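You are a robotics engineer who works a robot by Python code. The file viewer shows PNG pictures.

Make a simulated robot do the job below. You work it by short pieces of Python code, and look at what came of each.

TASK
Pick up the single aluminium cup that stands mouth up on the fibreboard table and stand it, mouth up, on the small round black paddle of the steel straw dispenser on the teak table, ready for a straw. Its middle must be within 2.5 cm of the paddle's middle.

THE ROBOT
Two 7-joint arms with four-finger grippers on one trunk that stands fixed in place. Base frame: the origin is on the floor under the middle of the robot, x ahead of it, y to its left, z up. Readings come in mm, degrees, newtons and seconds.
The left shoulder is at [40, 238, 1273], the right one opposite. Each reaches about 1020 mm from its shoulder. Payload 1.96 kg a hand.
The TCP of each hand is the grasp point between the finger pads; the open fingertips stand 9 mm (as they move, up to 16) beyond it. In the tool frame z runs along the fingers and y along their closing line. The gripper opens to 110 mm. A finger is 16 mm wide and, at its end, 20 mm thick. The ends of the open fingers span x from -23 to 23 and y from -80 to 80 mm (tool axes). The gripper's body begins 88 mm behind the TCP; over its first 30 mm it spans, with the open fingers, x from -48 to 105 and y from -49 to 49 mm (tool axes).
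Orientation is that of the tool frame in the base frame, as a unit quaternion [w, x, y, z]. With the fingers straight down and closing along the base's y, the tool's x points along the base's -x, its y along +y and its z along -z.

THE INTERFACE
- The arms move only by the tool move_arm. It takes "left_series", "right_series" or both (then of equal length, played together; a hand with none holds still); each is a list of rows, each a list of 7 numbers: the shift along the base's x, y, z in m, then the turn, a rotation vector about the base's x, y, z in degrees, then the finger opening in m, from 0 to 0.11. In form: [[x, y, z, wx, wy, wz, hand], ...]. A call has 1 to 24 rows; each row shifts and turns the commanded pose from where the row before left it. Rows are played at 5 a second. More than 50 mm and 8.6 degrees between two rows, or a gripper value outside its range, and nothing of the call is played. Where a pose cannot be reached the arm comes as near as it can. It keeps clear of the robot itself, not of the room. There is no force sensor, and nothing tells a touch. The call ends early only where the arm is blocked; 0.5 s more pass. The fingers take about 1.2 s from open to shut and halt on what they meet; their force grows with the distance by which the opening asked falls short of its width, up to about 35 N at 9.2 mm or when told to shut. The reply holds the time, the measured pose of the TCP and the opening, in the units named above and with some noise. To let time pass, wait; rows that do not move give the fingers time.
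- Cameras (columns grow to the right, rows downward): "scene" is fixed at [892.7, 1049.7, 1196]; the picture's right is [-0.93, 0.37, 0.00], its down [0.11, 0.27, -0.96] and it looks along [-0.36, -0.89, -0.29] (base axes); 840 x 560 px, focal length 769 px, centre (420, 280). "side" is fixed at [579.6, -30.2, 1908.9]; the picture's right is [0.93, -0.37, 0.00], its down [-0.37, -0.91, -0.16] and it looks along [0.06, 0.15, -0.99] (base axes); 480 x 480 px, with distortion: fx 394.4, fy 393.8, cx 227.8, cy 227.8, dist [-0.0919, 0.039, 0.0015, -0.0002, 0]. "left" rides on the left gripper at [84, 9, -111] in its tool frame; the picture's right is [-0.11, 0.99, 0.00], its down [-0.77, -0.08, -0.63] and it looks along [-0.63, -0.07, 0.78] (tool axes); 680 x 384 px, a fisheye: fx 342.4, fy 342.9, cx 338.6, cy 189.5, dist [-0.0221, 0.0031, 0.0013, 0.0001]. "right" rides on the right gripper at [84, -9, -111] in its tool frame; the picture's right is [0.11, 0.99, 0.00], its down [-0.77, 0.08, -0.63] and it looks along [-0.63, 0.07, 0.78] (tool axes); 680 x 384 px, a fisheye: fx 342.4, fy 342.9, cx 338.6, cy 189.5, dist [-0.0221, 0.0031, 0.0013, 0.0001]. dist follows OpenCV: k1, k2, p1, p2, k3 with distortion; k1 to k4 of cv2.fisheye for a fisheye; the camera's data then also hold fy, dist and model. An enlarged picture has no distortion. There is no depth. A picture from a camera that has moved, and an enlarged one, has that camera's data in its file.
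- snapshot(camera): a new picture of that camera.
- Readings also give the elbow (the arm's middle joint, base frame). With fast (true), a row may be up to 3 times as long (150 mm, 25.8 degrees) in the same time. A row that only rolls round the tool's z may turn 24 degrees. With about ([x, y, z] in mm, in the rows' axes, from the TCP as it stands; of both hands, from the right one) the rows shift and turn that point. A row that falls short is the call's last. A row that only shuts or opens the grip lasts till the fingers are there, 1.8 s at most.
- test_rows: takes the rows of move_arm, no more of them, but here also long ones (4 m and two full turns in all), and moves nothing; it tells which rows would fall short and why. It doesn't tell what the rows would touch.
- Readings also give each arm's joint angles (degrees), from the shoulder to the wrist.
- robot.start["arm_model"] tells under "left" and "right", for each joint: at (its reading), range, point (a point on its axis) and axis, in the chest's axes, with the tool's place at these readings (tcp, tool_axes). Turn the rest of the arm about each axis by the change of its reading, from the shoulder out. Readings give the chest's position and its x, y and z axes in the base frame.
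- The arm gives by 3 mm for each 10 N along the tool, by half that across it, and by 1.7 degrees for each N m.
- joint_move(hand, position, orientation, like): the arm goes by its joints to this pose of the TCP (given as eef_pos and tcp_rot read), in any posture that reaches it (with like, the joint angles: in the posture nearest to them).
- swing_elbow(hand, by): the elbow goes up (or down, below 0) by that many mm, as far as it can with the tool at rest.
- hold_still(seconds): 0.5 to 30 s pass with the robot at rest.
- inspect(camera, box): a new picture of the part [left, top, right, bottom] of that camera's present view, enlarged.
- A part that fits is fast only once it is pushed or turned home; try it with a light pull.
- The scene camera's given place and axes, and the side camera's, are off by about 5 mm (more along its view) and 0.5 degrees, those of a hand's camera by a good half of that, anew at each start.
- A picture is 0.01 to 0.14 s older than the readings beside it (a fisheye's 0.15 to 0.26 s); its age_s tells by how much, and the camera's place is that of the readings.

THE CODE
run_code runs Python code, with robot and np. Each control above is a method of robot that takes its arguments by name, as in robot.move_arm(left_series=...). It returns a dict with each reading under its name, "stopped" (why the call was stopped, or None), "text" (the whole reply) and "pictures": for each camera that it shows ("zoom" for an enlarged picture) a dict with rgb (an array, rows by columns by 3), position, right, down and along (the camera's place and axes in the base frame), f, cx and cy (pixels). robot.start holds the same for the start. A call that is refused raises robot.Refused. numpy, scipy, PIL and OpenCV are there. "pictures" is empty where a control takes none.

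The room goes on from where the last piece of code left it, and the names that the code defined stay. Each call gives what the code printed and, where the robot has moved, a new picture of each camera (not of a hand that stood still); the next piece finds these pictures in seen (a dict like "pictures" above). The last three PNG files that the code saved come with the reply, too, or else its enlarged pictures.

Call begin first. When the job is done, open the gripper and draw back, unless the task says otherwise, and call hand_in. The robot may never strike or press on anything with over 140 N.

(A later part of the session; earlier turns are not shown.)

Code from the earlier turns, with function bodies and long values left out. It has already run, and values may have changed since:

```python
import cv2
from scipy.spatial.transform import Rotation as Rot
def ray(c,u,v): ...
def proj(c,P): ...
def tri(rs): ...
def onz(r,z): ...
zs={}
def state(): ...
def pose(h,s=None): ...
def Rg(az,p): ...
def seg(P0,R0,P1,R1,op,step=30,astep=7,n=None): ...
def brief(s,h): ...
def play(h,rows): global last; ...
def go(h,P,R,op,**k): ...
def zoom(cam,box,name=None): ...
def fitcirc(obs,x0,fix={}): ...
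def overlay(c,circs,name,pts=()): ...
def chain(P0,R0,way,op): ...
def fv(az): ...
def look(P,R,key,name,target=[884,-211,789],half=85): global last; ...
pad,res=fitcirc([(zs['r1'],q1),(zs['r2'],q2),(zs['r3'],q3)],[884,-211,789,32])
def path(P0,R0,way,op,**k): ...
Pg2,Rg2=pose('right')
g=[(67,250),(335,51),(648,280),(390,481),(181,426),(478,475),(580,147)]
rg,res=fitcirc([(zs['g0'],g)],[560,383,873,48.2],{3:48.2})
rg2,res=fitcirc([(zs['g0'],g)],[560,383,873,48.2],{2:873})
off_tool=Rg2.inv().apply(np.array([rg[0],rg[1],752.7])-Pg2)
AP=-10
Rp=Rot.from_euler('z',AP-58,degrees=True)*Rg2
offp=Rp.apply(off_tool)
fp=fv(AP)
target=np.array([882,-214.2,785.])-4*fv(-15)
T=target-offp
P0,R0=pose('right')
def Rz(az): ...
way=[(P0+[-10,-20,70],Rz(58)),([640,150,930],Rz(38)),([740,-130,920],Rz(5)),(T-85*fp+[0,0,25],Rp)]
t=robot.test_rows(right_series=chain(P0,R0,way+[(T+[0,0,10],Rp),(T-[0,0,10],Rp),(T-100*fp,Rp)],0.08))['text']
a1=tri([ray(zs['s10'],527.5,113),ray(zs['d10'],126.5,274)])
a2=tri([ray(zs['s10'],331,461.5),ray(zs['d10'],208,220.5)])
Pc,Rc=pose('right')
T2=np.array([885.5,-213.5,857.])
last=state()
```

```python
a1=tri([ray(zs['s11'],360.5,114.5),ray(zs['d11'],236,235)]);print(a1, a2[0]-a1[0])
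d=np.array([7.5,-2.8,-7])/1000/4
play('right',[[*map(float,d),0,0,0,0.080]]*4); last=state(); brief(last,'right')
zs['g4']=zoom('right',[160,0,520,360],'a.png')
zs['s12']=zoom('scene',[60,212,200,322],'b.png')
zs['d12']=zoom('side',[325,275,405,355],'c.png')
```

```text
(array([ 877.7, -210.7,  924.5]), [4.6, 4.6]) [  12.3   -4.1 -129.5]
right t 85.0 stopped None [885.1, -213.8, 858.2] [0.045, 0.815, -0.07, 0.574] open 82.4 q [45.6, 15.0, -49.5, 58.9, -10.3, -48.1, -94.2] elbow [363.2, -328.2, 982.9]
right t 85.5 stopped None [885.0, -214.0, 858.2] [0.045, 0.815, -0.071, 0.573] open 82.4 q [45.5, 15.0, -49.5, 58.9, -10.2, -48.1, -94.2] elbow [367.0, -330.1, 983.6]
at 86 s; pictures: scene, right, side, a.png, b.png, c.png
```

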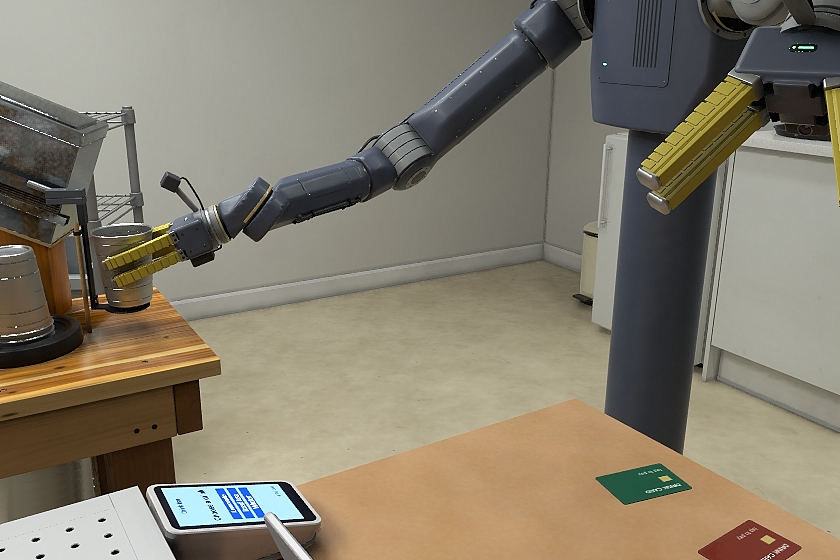

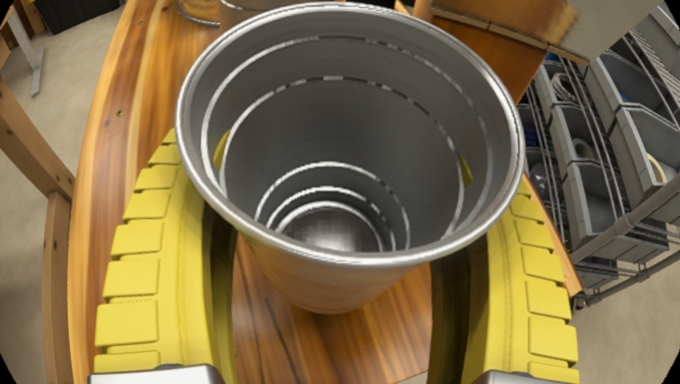

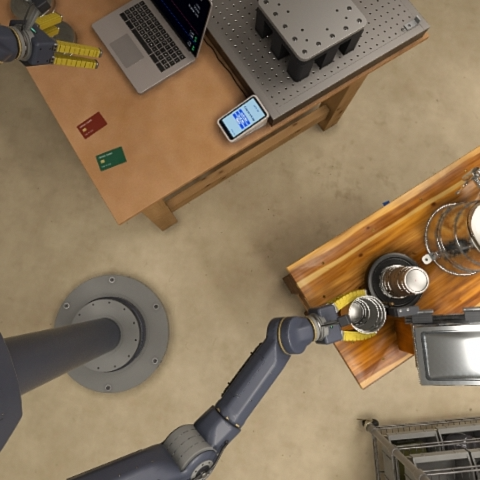

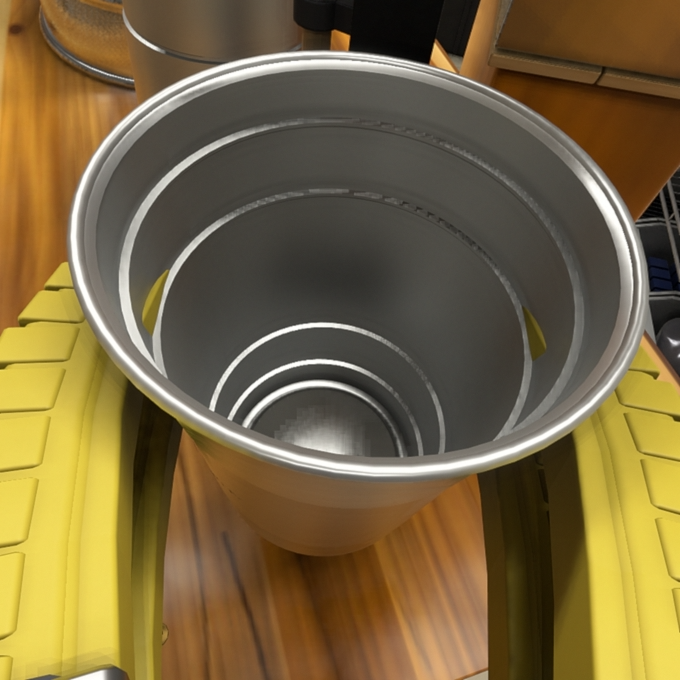

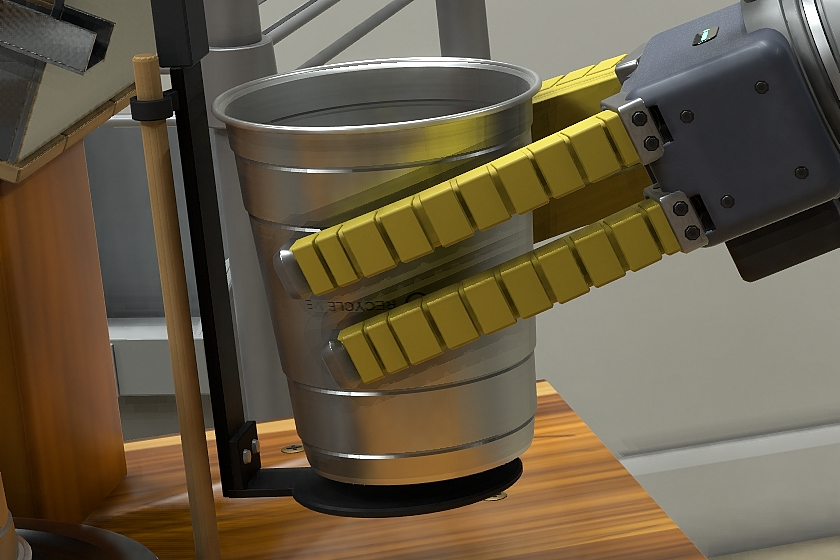

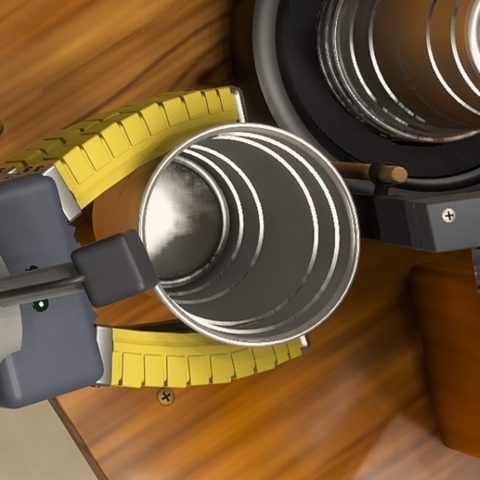

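```python
def gray(c): return cv2.GaussianBlur(cv2.cvtColor(c['rgb'],cv2.COLOR_RGB2GRAY).astype(np.float32),(0,0),1.0)
def shift(a,b,box,m=14):
    l,t,r_,bt=box
    T_=gray(a)[t:bt,l:r_];I=gray(b)[t-m:bt+m,l-m:r_+m]
    M=cv2.matchTemplate(I,T_,cv2.TM_CCOEFF_NORMED);y,x=np.unravel_index(M.argmax(),M.shape)
    def sub(v0,v1,v2): return 0.5*(v0-v2)/(v0-2*v1+v2+1e-12)
    dx=sub(*M[y,x-1:x+2]) if 0<x<2*m else 0;dy=sub(*M[y-1:y+2,x]) if 0<y<2*m else 0
    return round(float(x-m+dx),1),round(float(y-m+dy),1)
prevS=zs['s12'];prevG=zs['g4']
def step(dz,name):
    global last,prevS,prevG
    last=robot.move_arm(right_series=[[0,0,dz/1000,0,0,0,0.080],[0,0,0,0,0,0,0.080]]);last=state()
    s=zoom('scene',[60,212,200,322]);g=zoom('right',[160,0,520,360])
    print(last['right_eef_pos'],last['right_opening'],'cup px',shift(prevS,s,(330,395,535,465)),'hand px',shift(prevS,s,(660,60,780,200)),'paddle px',shift(prevS,s,(215,420,285,500)),'in grip',shift(prevG,g,(210,310,450,440)))
    prevS,prevG=s,g
    zoom('scene',[85,280,165,325],name)
step(-2,'a.png');step(-2,'b.png')
```

```text
[884.2, -214.1, 856.8] 82.4 cup px (-1.4, 6.3) hand px (-2.9, 6.6) paddle px (0.0, 0.0) in grip (-0.0, 0.0)
[883.6, -213.0, 854.3] 82.4 cup px (3.6, 9.5) hand px (4.0, 9.7) paddle px (0.0, 0.0) in grip (0.0, 0.0)
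at 88 s; pictures: scene, right, side, a.png, b.png
```

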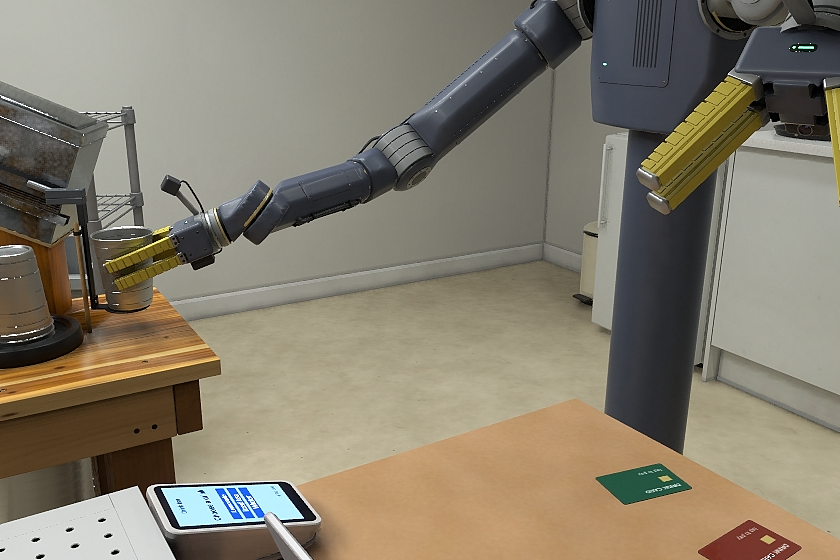

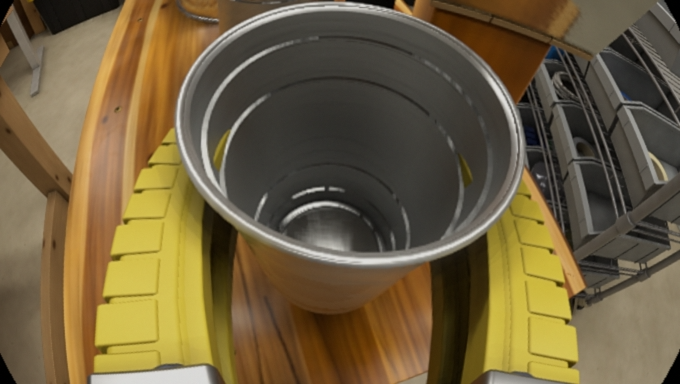

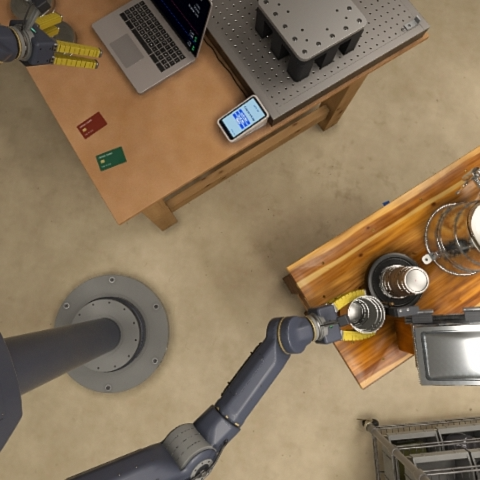

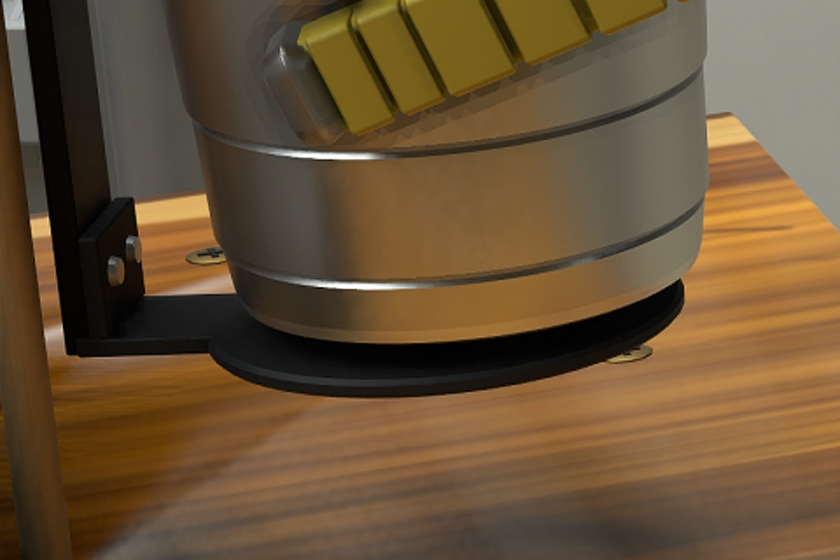

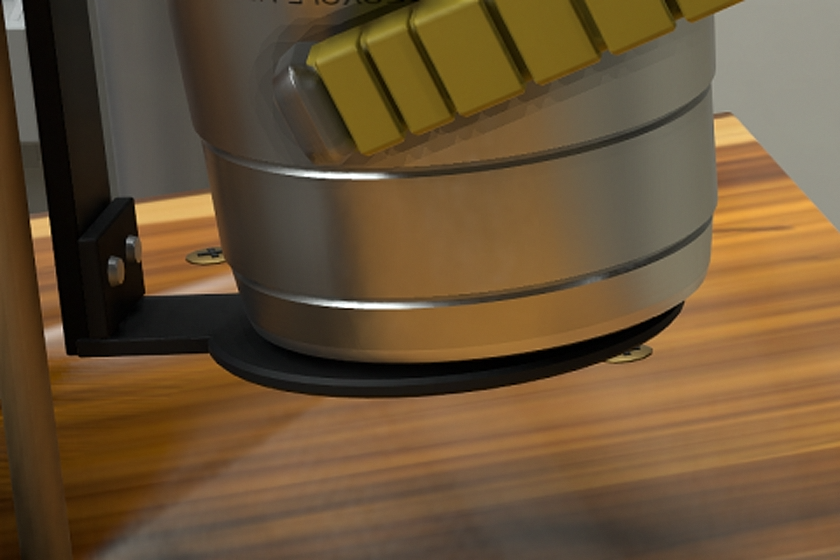

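```python
step(-1.3,'a.png');step(-1.2,'b.png')
```

```text
[883.4, -212.1, 852.0] 82.4 cup px (-0.9, 4.0) hand px (-0.9, 4.0) paddle px (0.0, 0.0) in grip (-0.0, -0.1)
[882.8, -213.1, 852.0] 82.4 cup px (0.8, 0.1) hand px (1.6, 0.9) paddle px (0.0, 0.0) in grip (-0.1, -1.9)
at 90 s; pictures: scene, side, a.png, b.png
```

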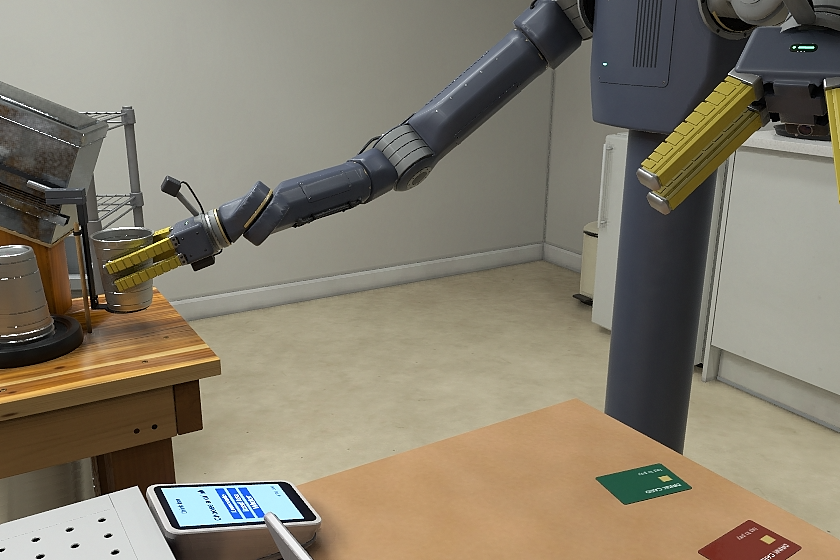

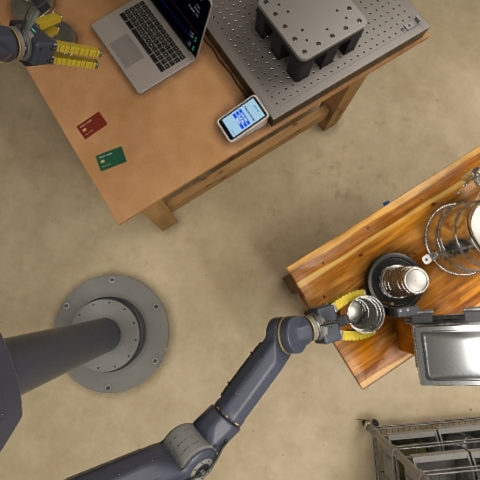

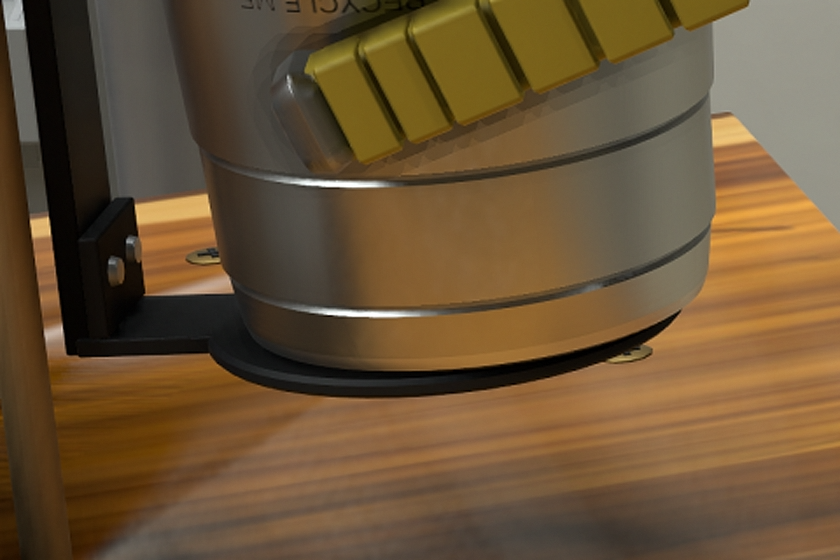

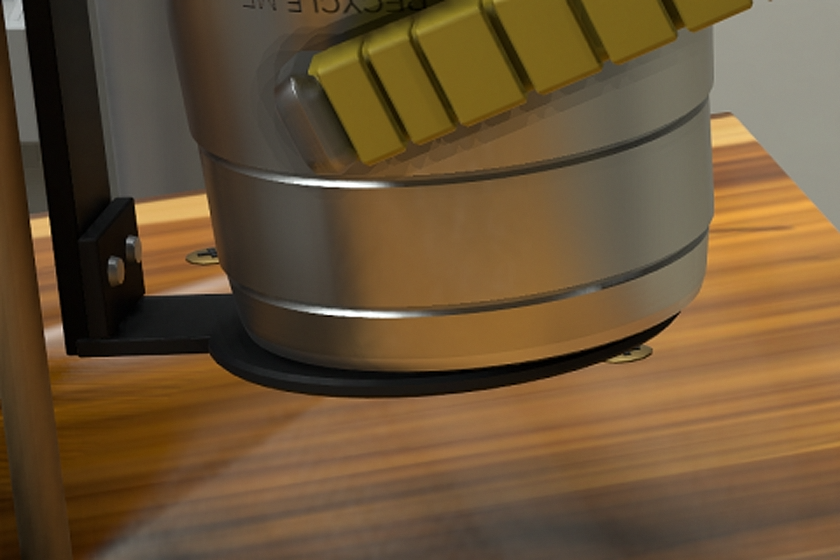

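```python
for op in (0.084,0.088,0.094,0.102,0.11):
    last=robot.move_arm(right_series=[[0,0,0,0,0,0,op]]*3)
last=robot.hold_still(seconds=1); brief(last,'right')
zs['g5']=zoom('right',[160,0,520,360],'a.png')
zs['s13']=zoom('scene',[60,212,200,322],'b.png')
zs['d13']=zoom('side',[320,270,410,360],'c.png')
```

```text
right t 95.6 stopped None [883.2, -212.6, 851.4] [0.047, 0.815, -0.073, 0.573] open 110.2 q [45.5, 14.2, -49.4, 57.2, -11.8, -47.6, -93.1] elbow [366.3, -322.6, 985.2]
at 96 s; pictures: scene, right, side, a.png, b.png, c.png
```

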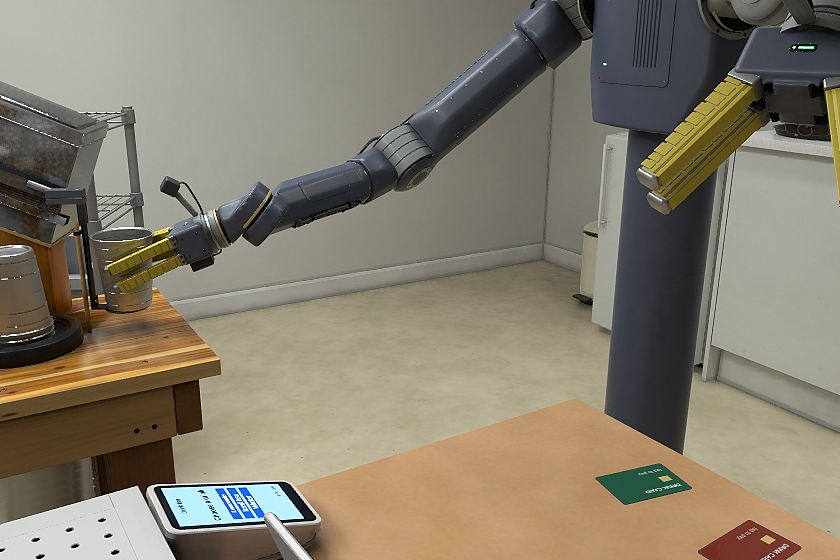

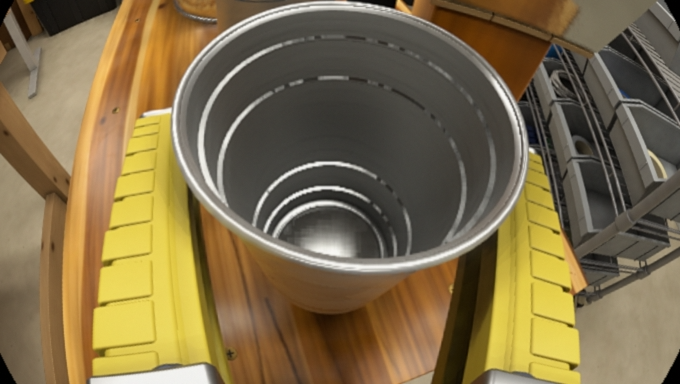

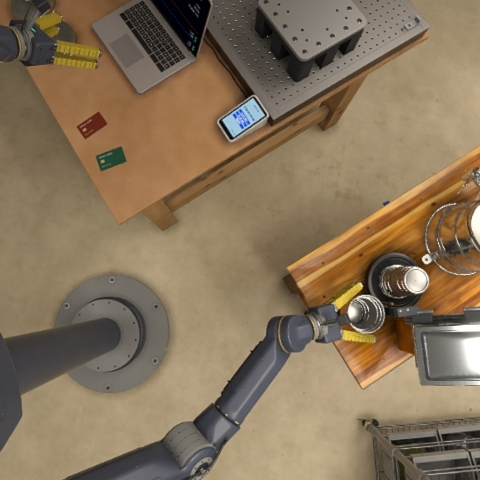

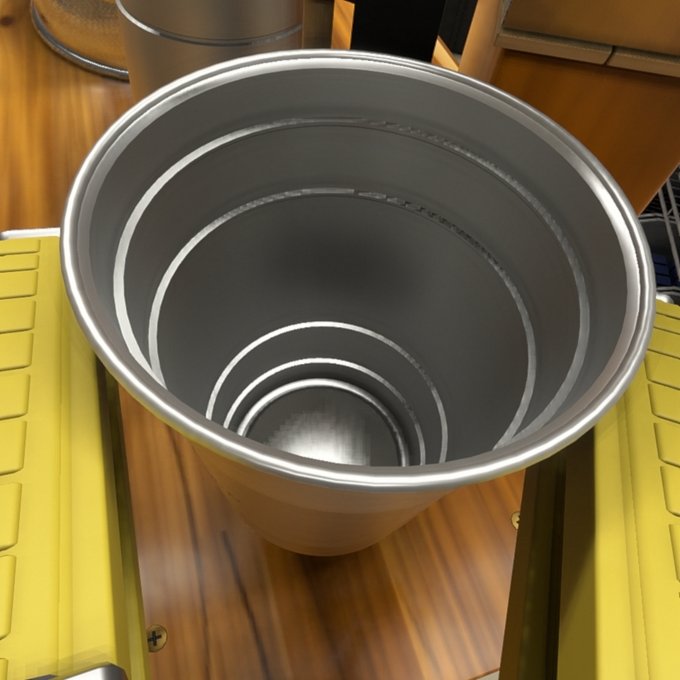

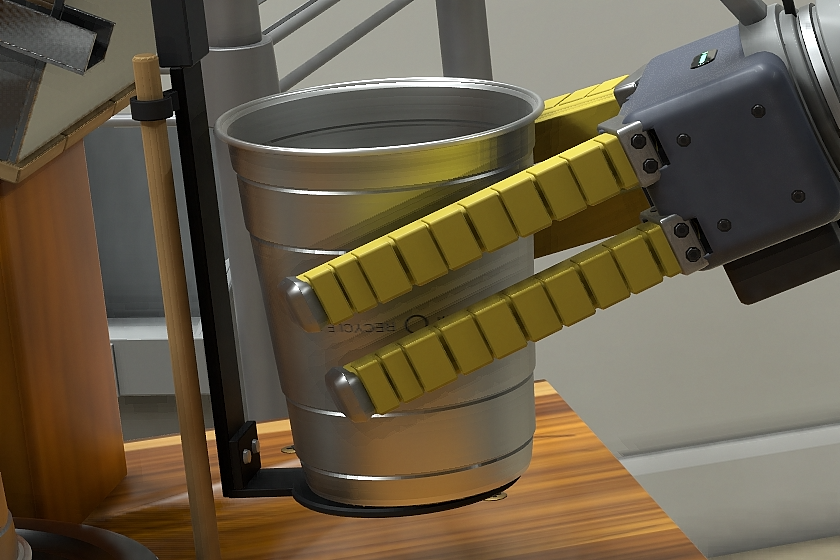

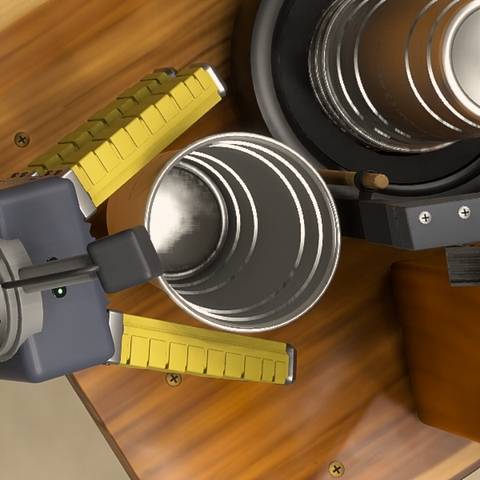

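```python
P0,R0=pose('right')
Pa=P0-100*fp
play('right',seg(P0,R0,Pa,R0,0.11,step=10)+seg(Pa,R0,Pa-60*fp+[0,0,90],R0,0.11,step=20))
last=robot.hold_still(seconds=4); brief(last,'right')
zs['s14']=zoom('scene',[60,212,200,322],'b.png')
zs['d14']=zoom('side',[325,275,405,355],'c.png')
c=robot.snapshot(camera='right')['pictures']['right']
u,v=proj(c,[878,-213,845])[0];t=max(0,int(v-90))
zs['g6']=zoom('right',[int(u-90),t,int(u+90),t+180]);overlay(zs['g6'],[pad],'a.png')
print('moved since release, px:',shift(zs['s13'],zs['s14'],(310,450,530,510)))
```

```text
right t 99.3 stopped None [726.6, -186.7, 940.1] [0.048, 0.815, -0.075, 0.572] open 110.2 q [30.5, 21.2, -41.8, 102.9, 2.9, -81.4, -98.7] elbow [275.7, -377.2, 924.8]
right t 103.3 stopped None [726.9, -186.8, 940.5] [0.048, 0.814, -0.075, 0.573] open 110.2 q [30.5, 21.2, -41.8, 102.9, 2.8, -81.3, -98.7] elbow [275.7, -377.2, 924.8]
moved since release, px: (0.0, -0.0)
at 103 s; pictures: scene, right, side, b.png, c.png, a.png
```

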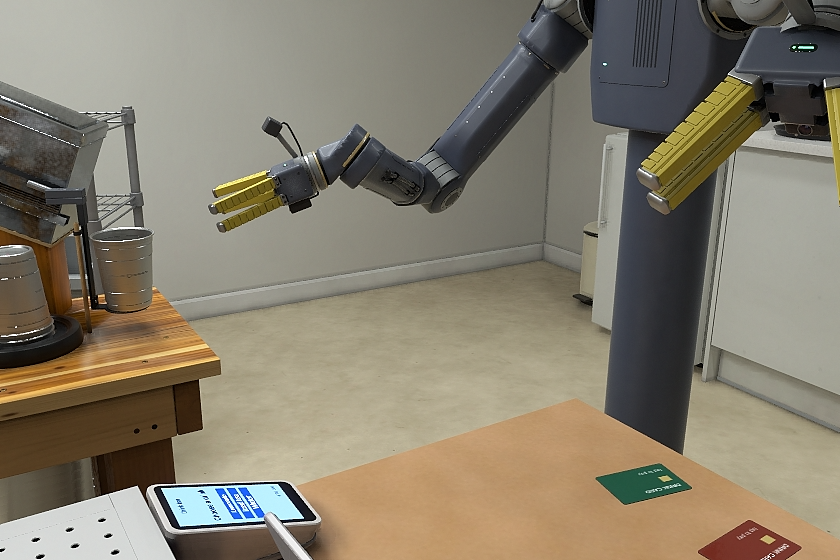

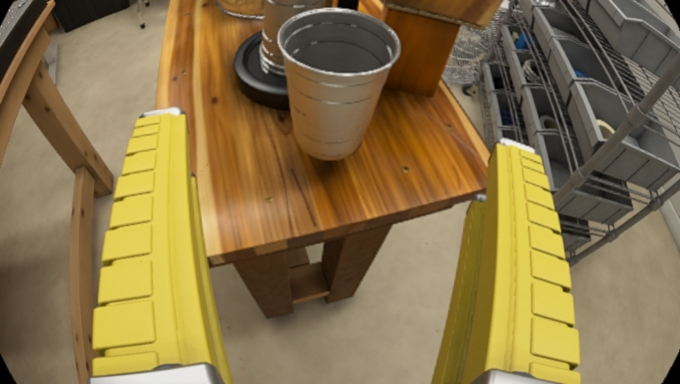

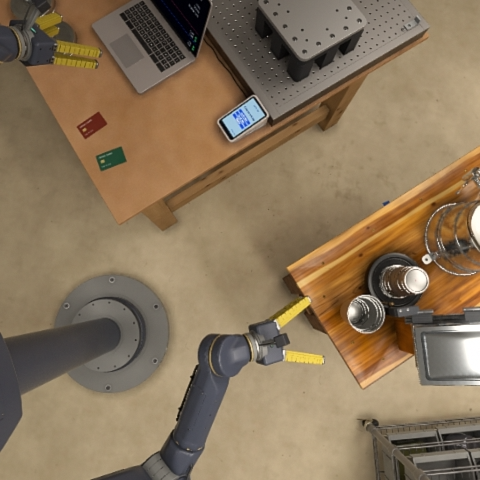

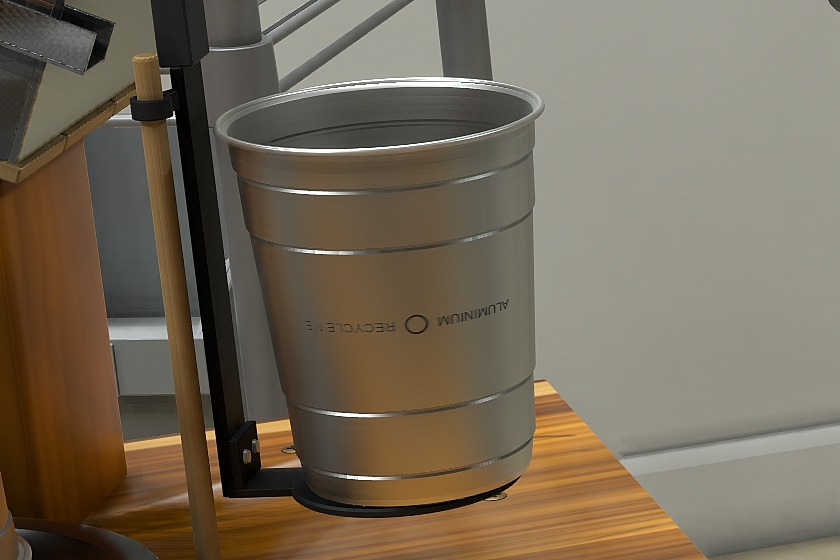

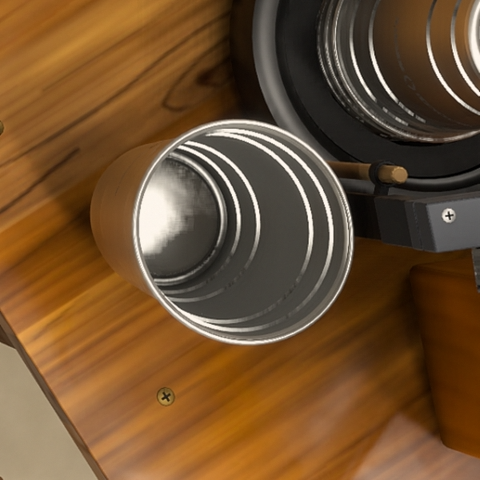

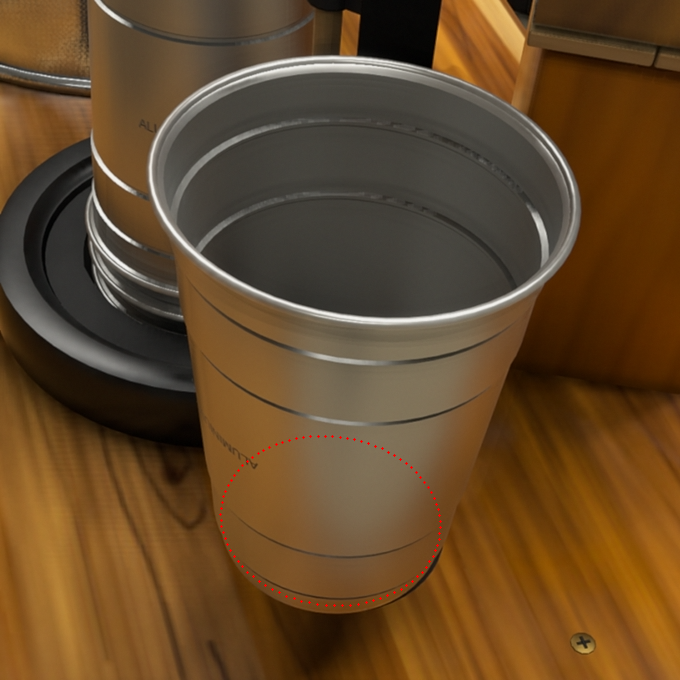

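```python
g=[(147,170),(345,56),(581,210),(385,324),(176,256),(541,290)]
rf,res=fitcirc([(zs['g6'],g)],[878,-213,905,48.2],{3:48.2});print(rf,res,'offset',np.hypot(*(rf[:2]-pad[:2])))
b=tri([ray(zs['s14'],380,116),ray(zs['d14'],243,232)]);print(b,'offset',np.hypot(*(b[0][:2]-a2[0][:2])))
```

```text
[ 872.4 -212.   908.4   48.2] [-0.8  0.  -0.1 -1.3  1.5  0.7] offset 9.848857801796123
(array([ 885. , -213. ,  911.4]), [4.6, 4.6]) offset 5.314132102234573
at 103 s; pictures: none, as the robot has not moved
```

Request:
hand_in()

```text
Handed in.
```

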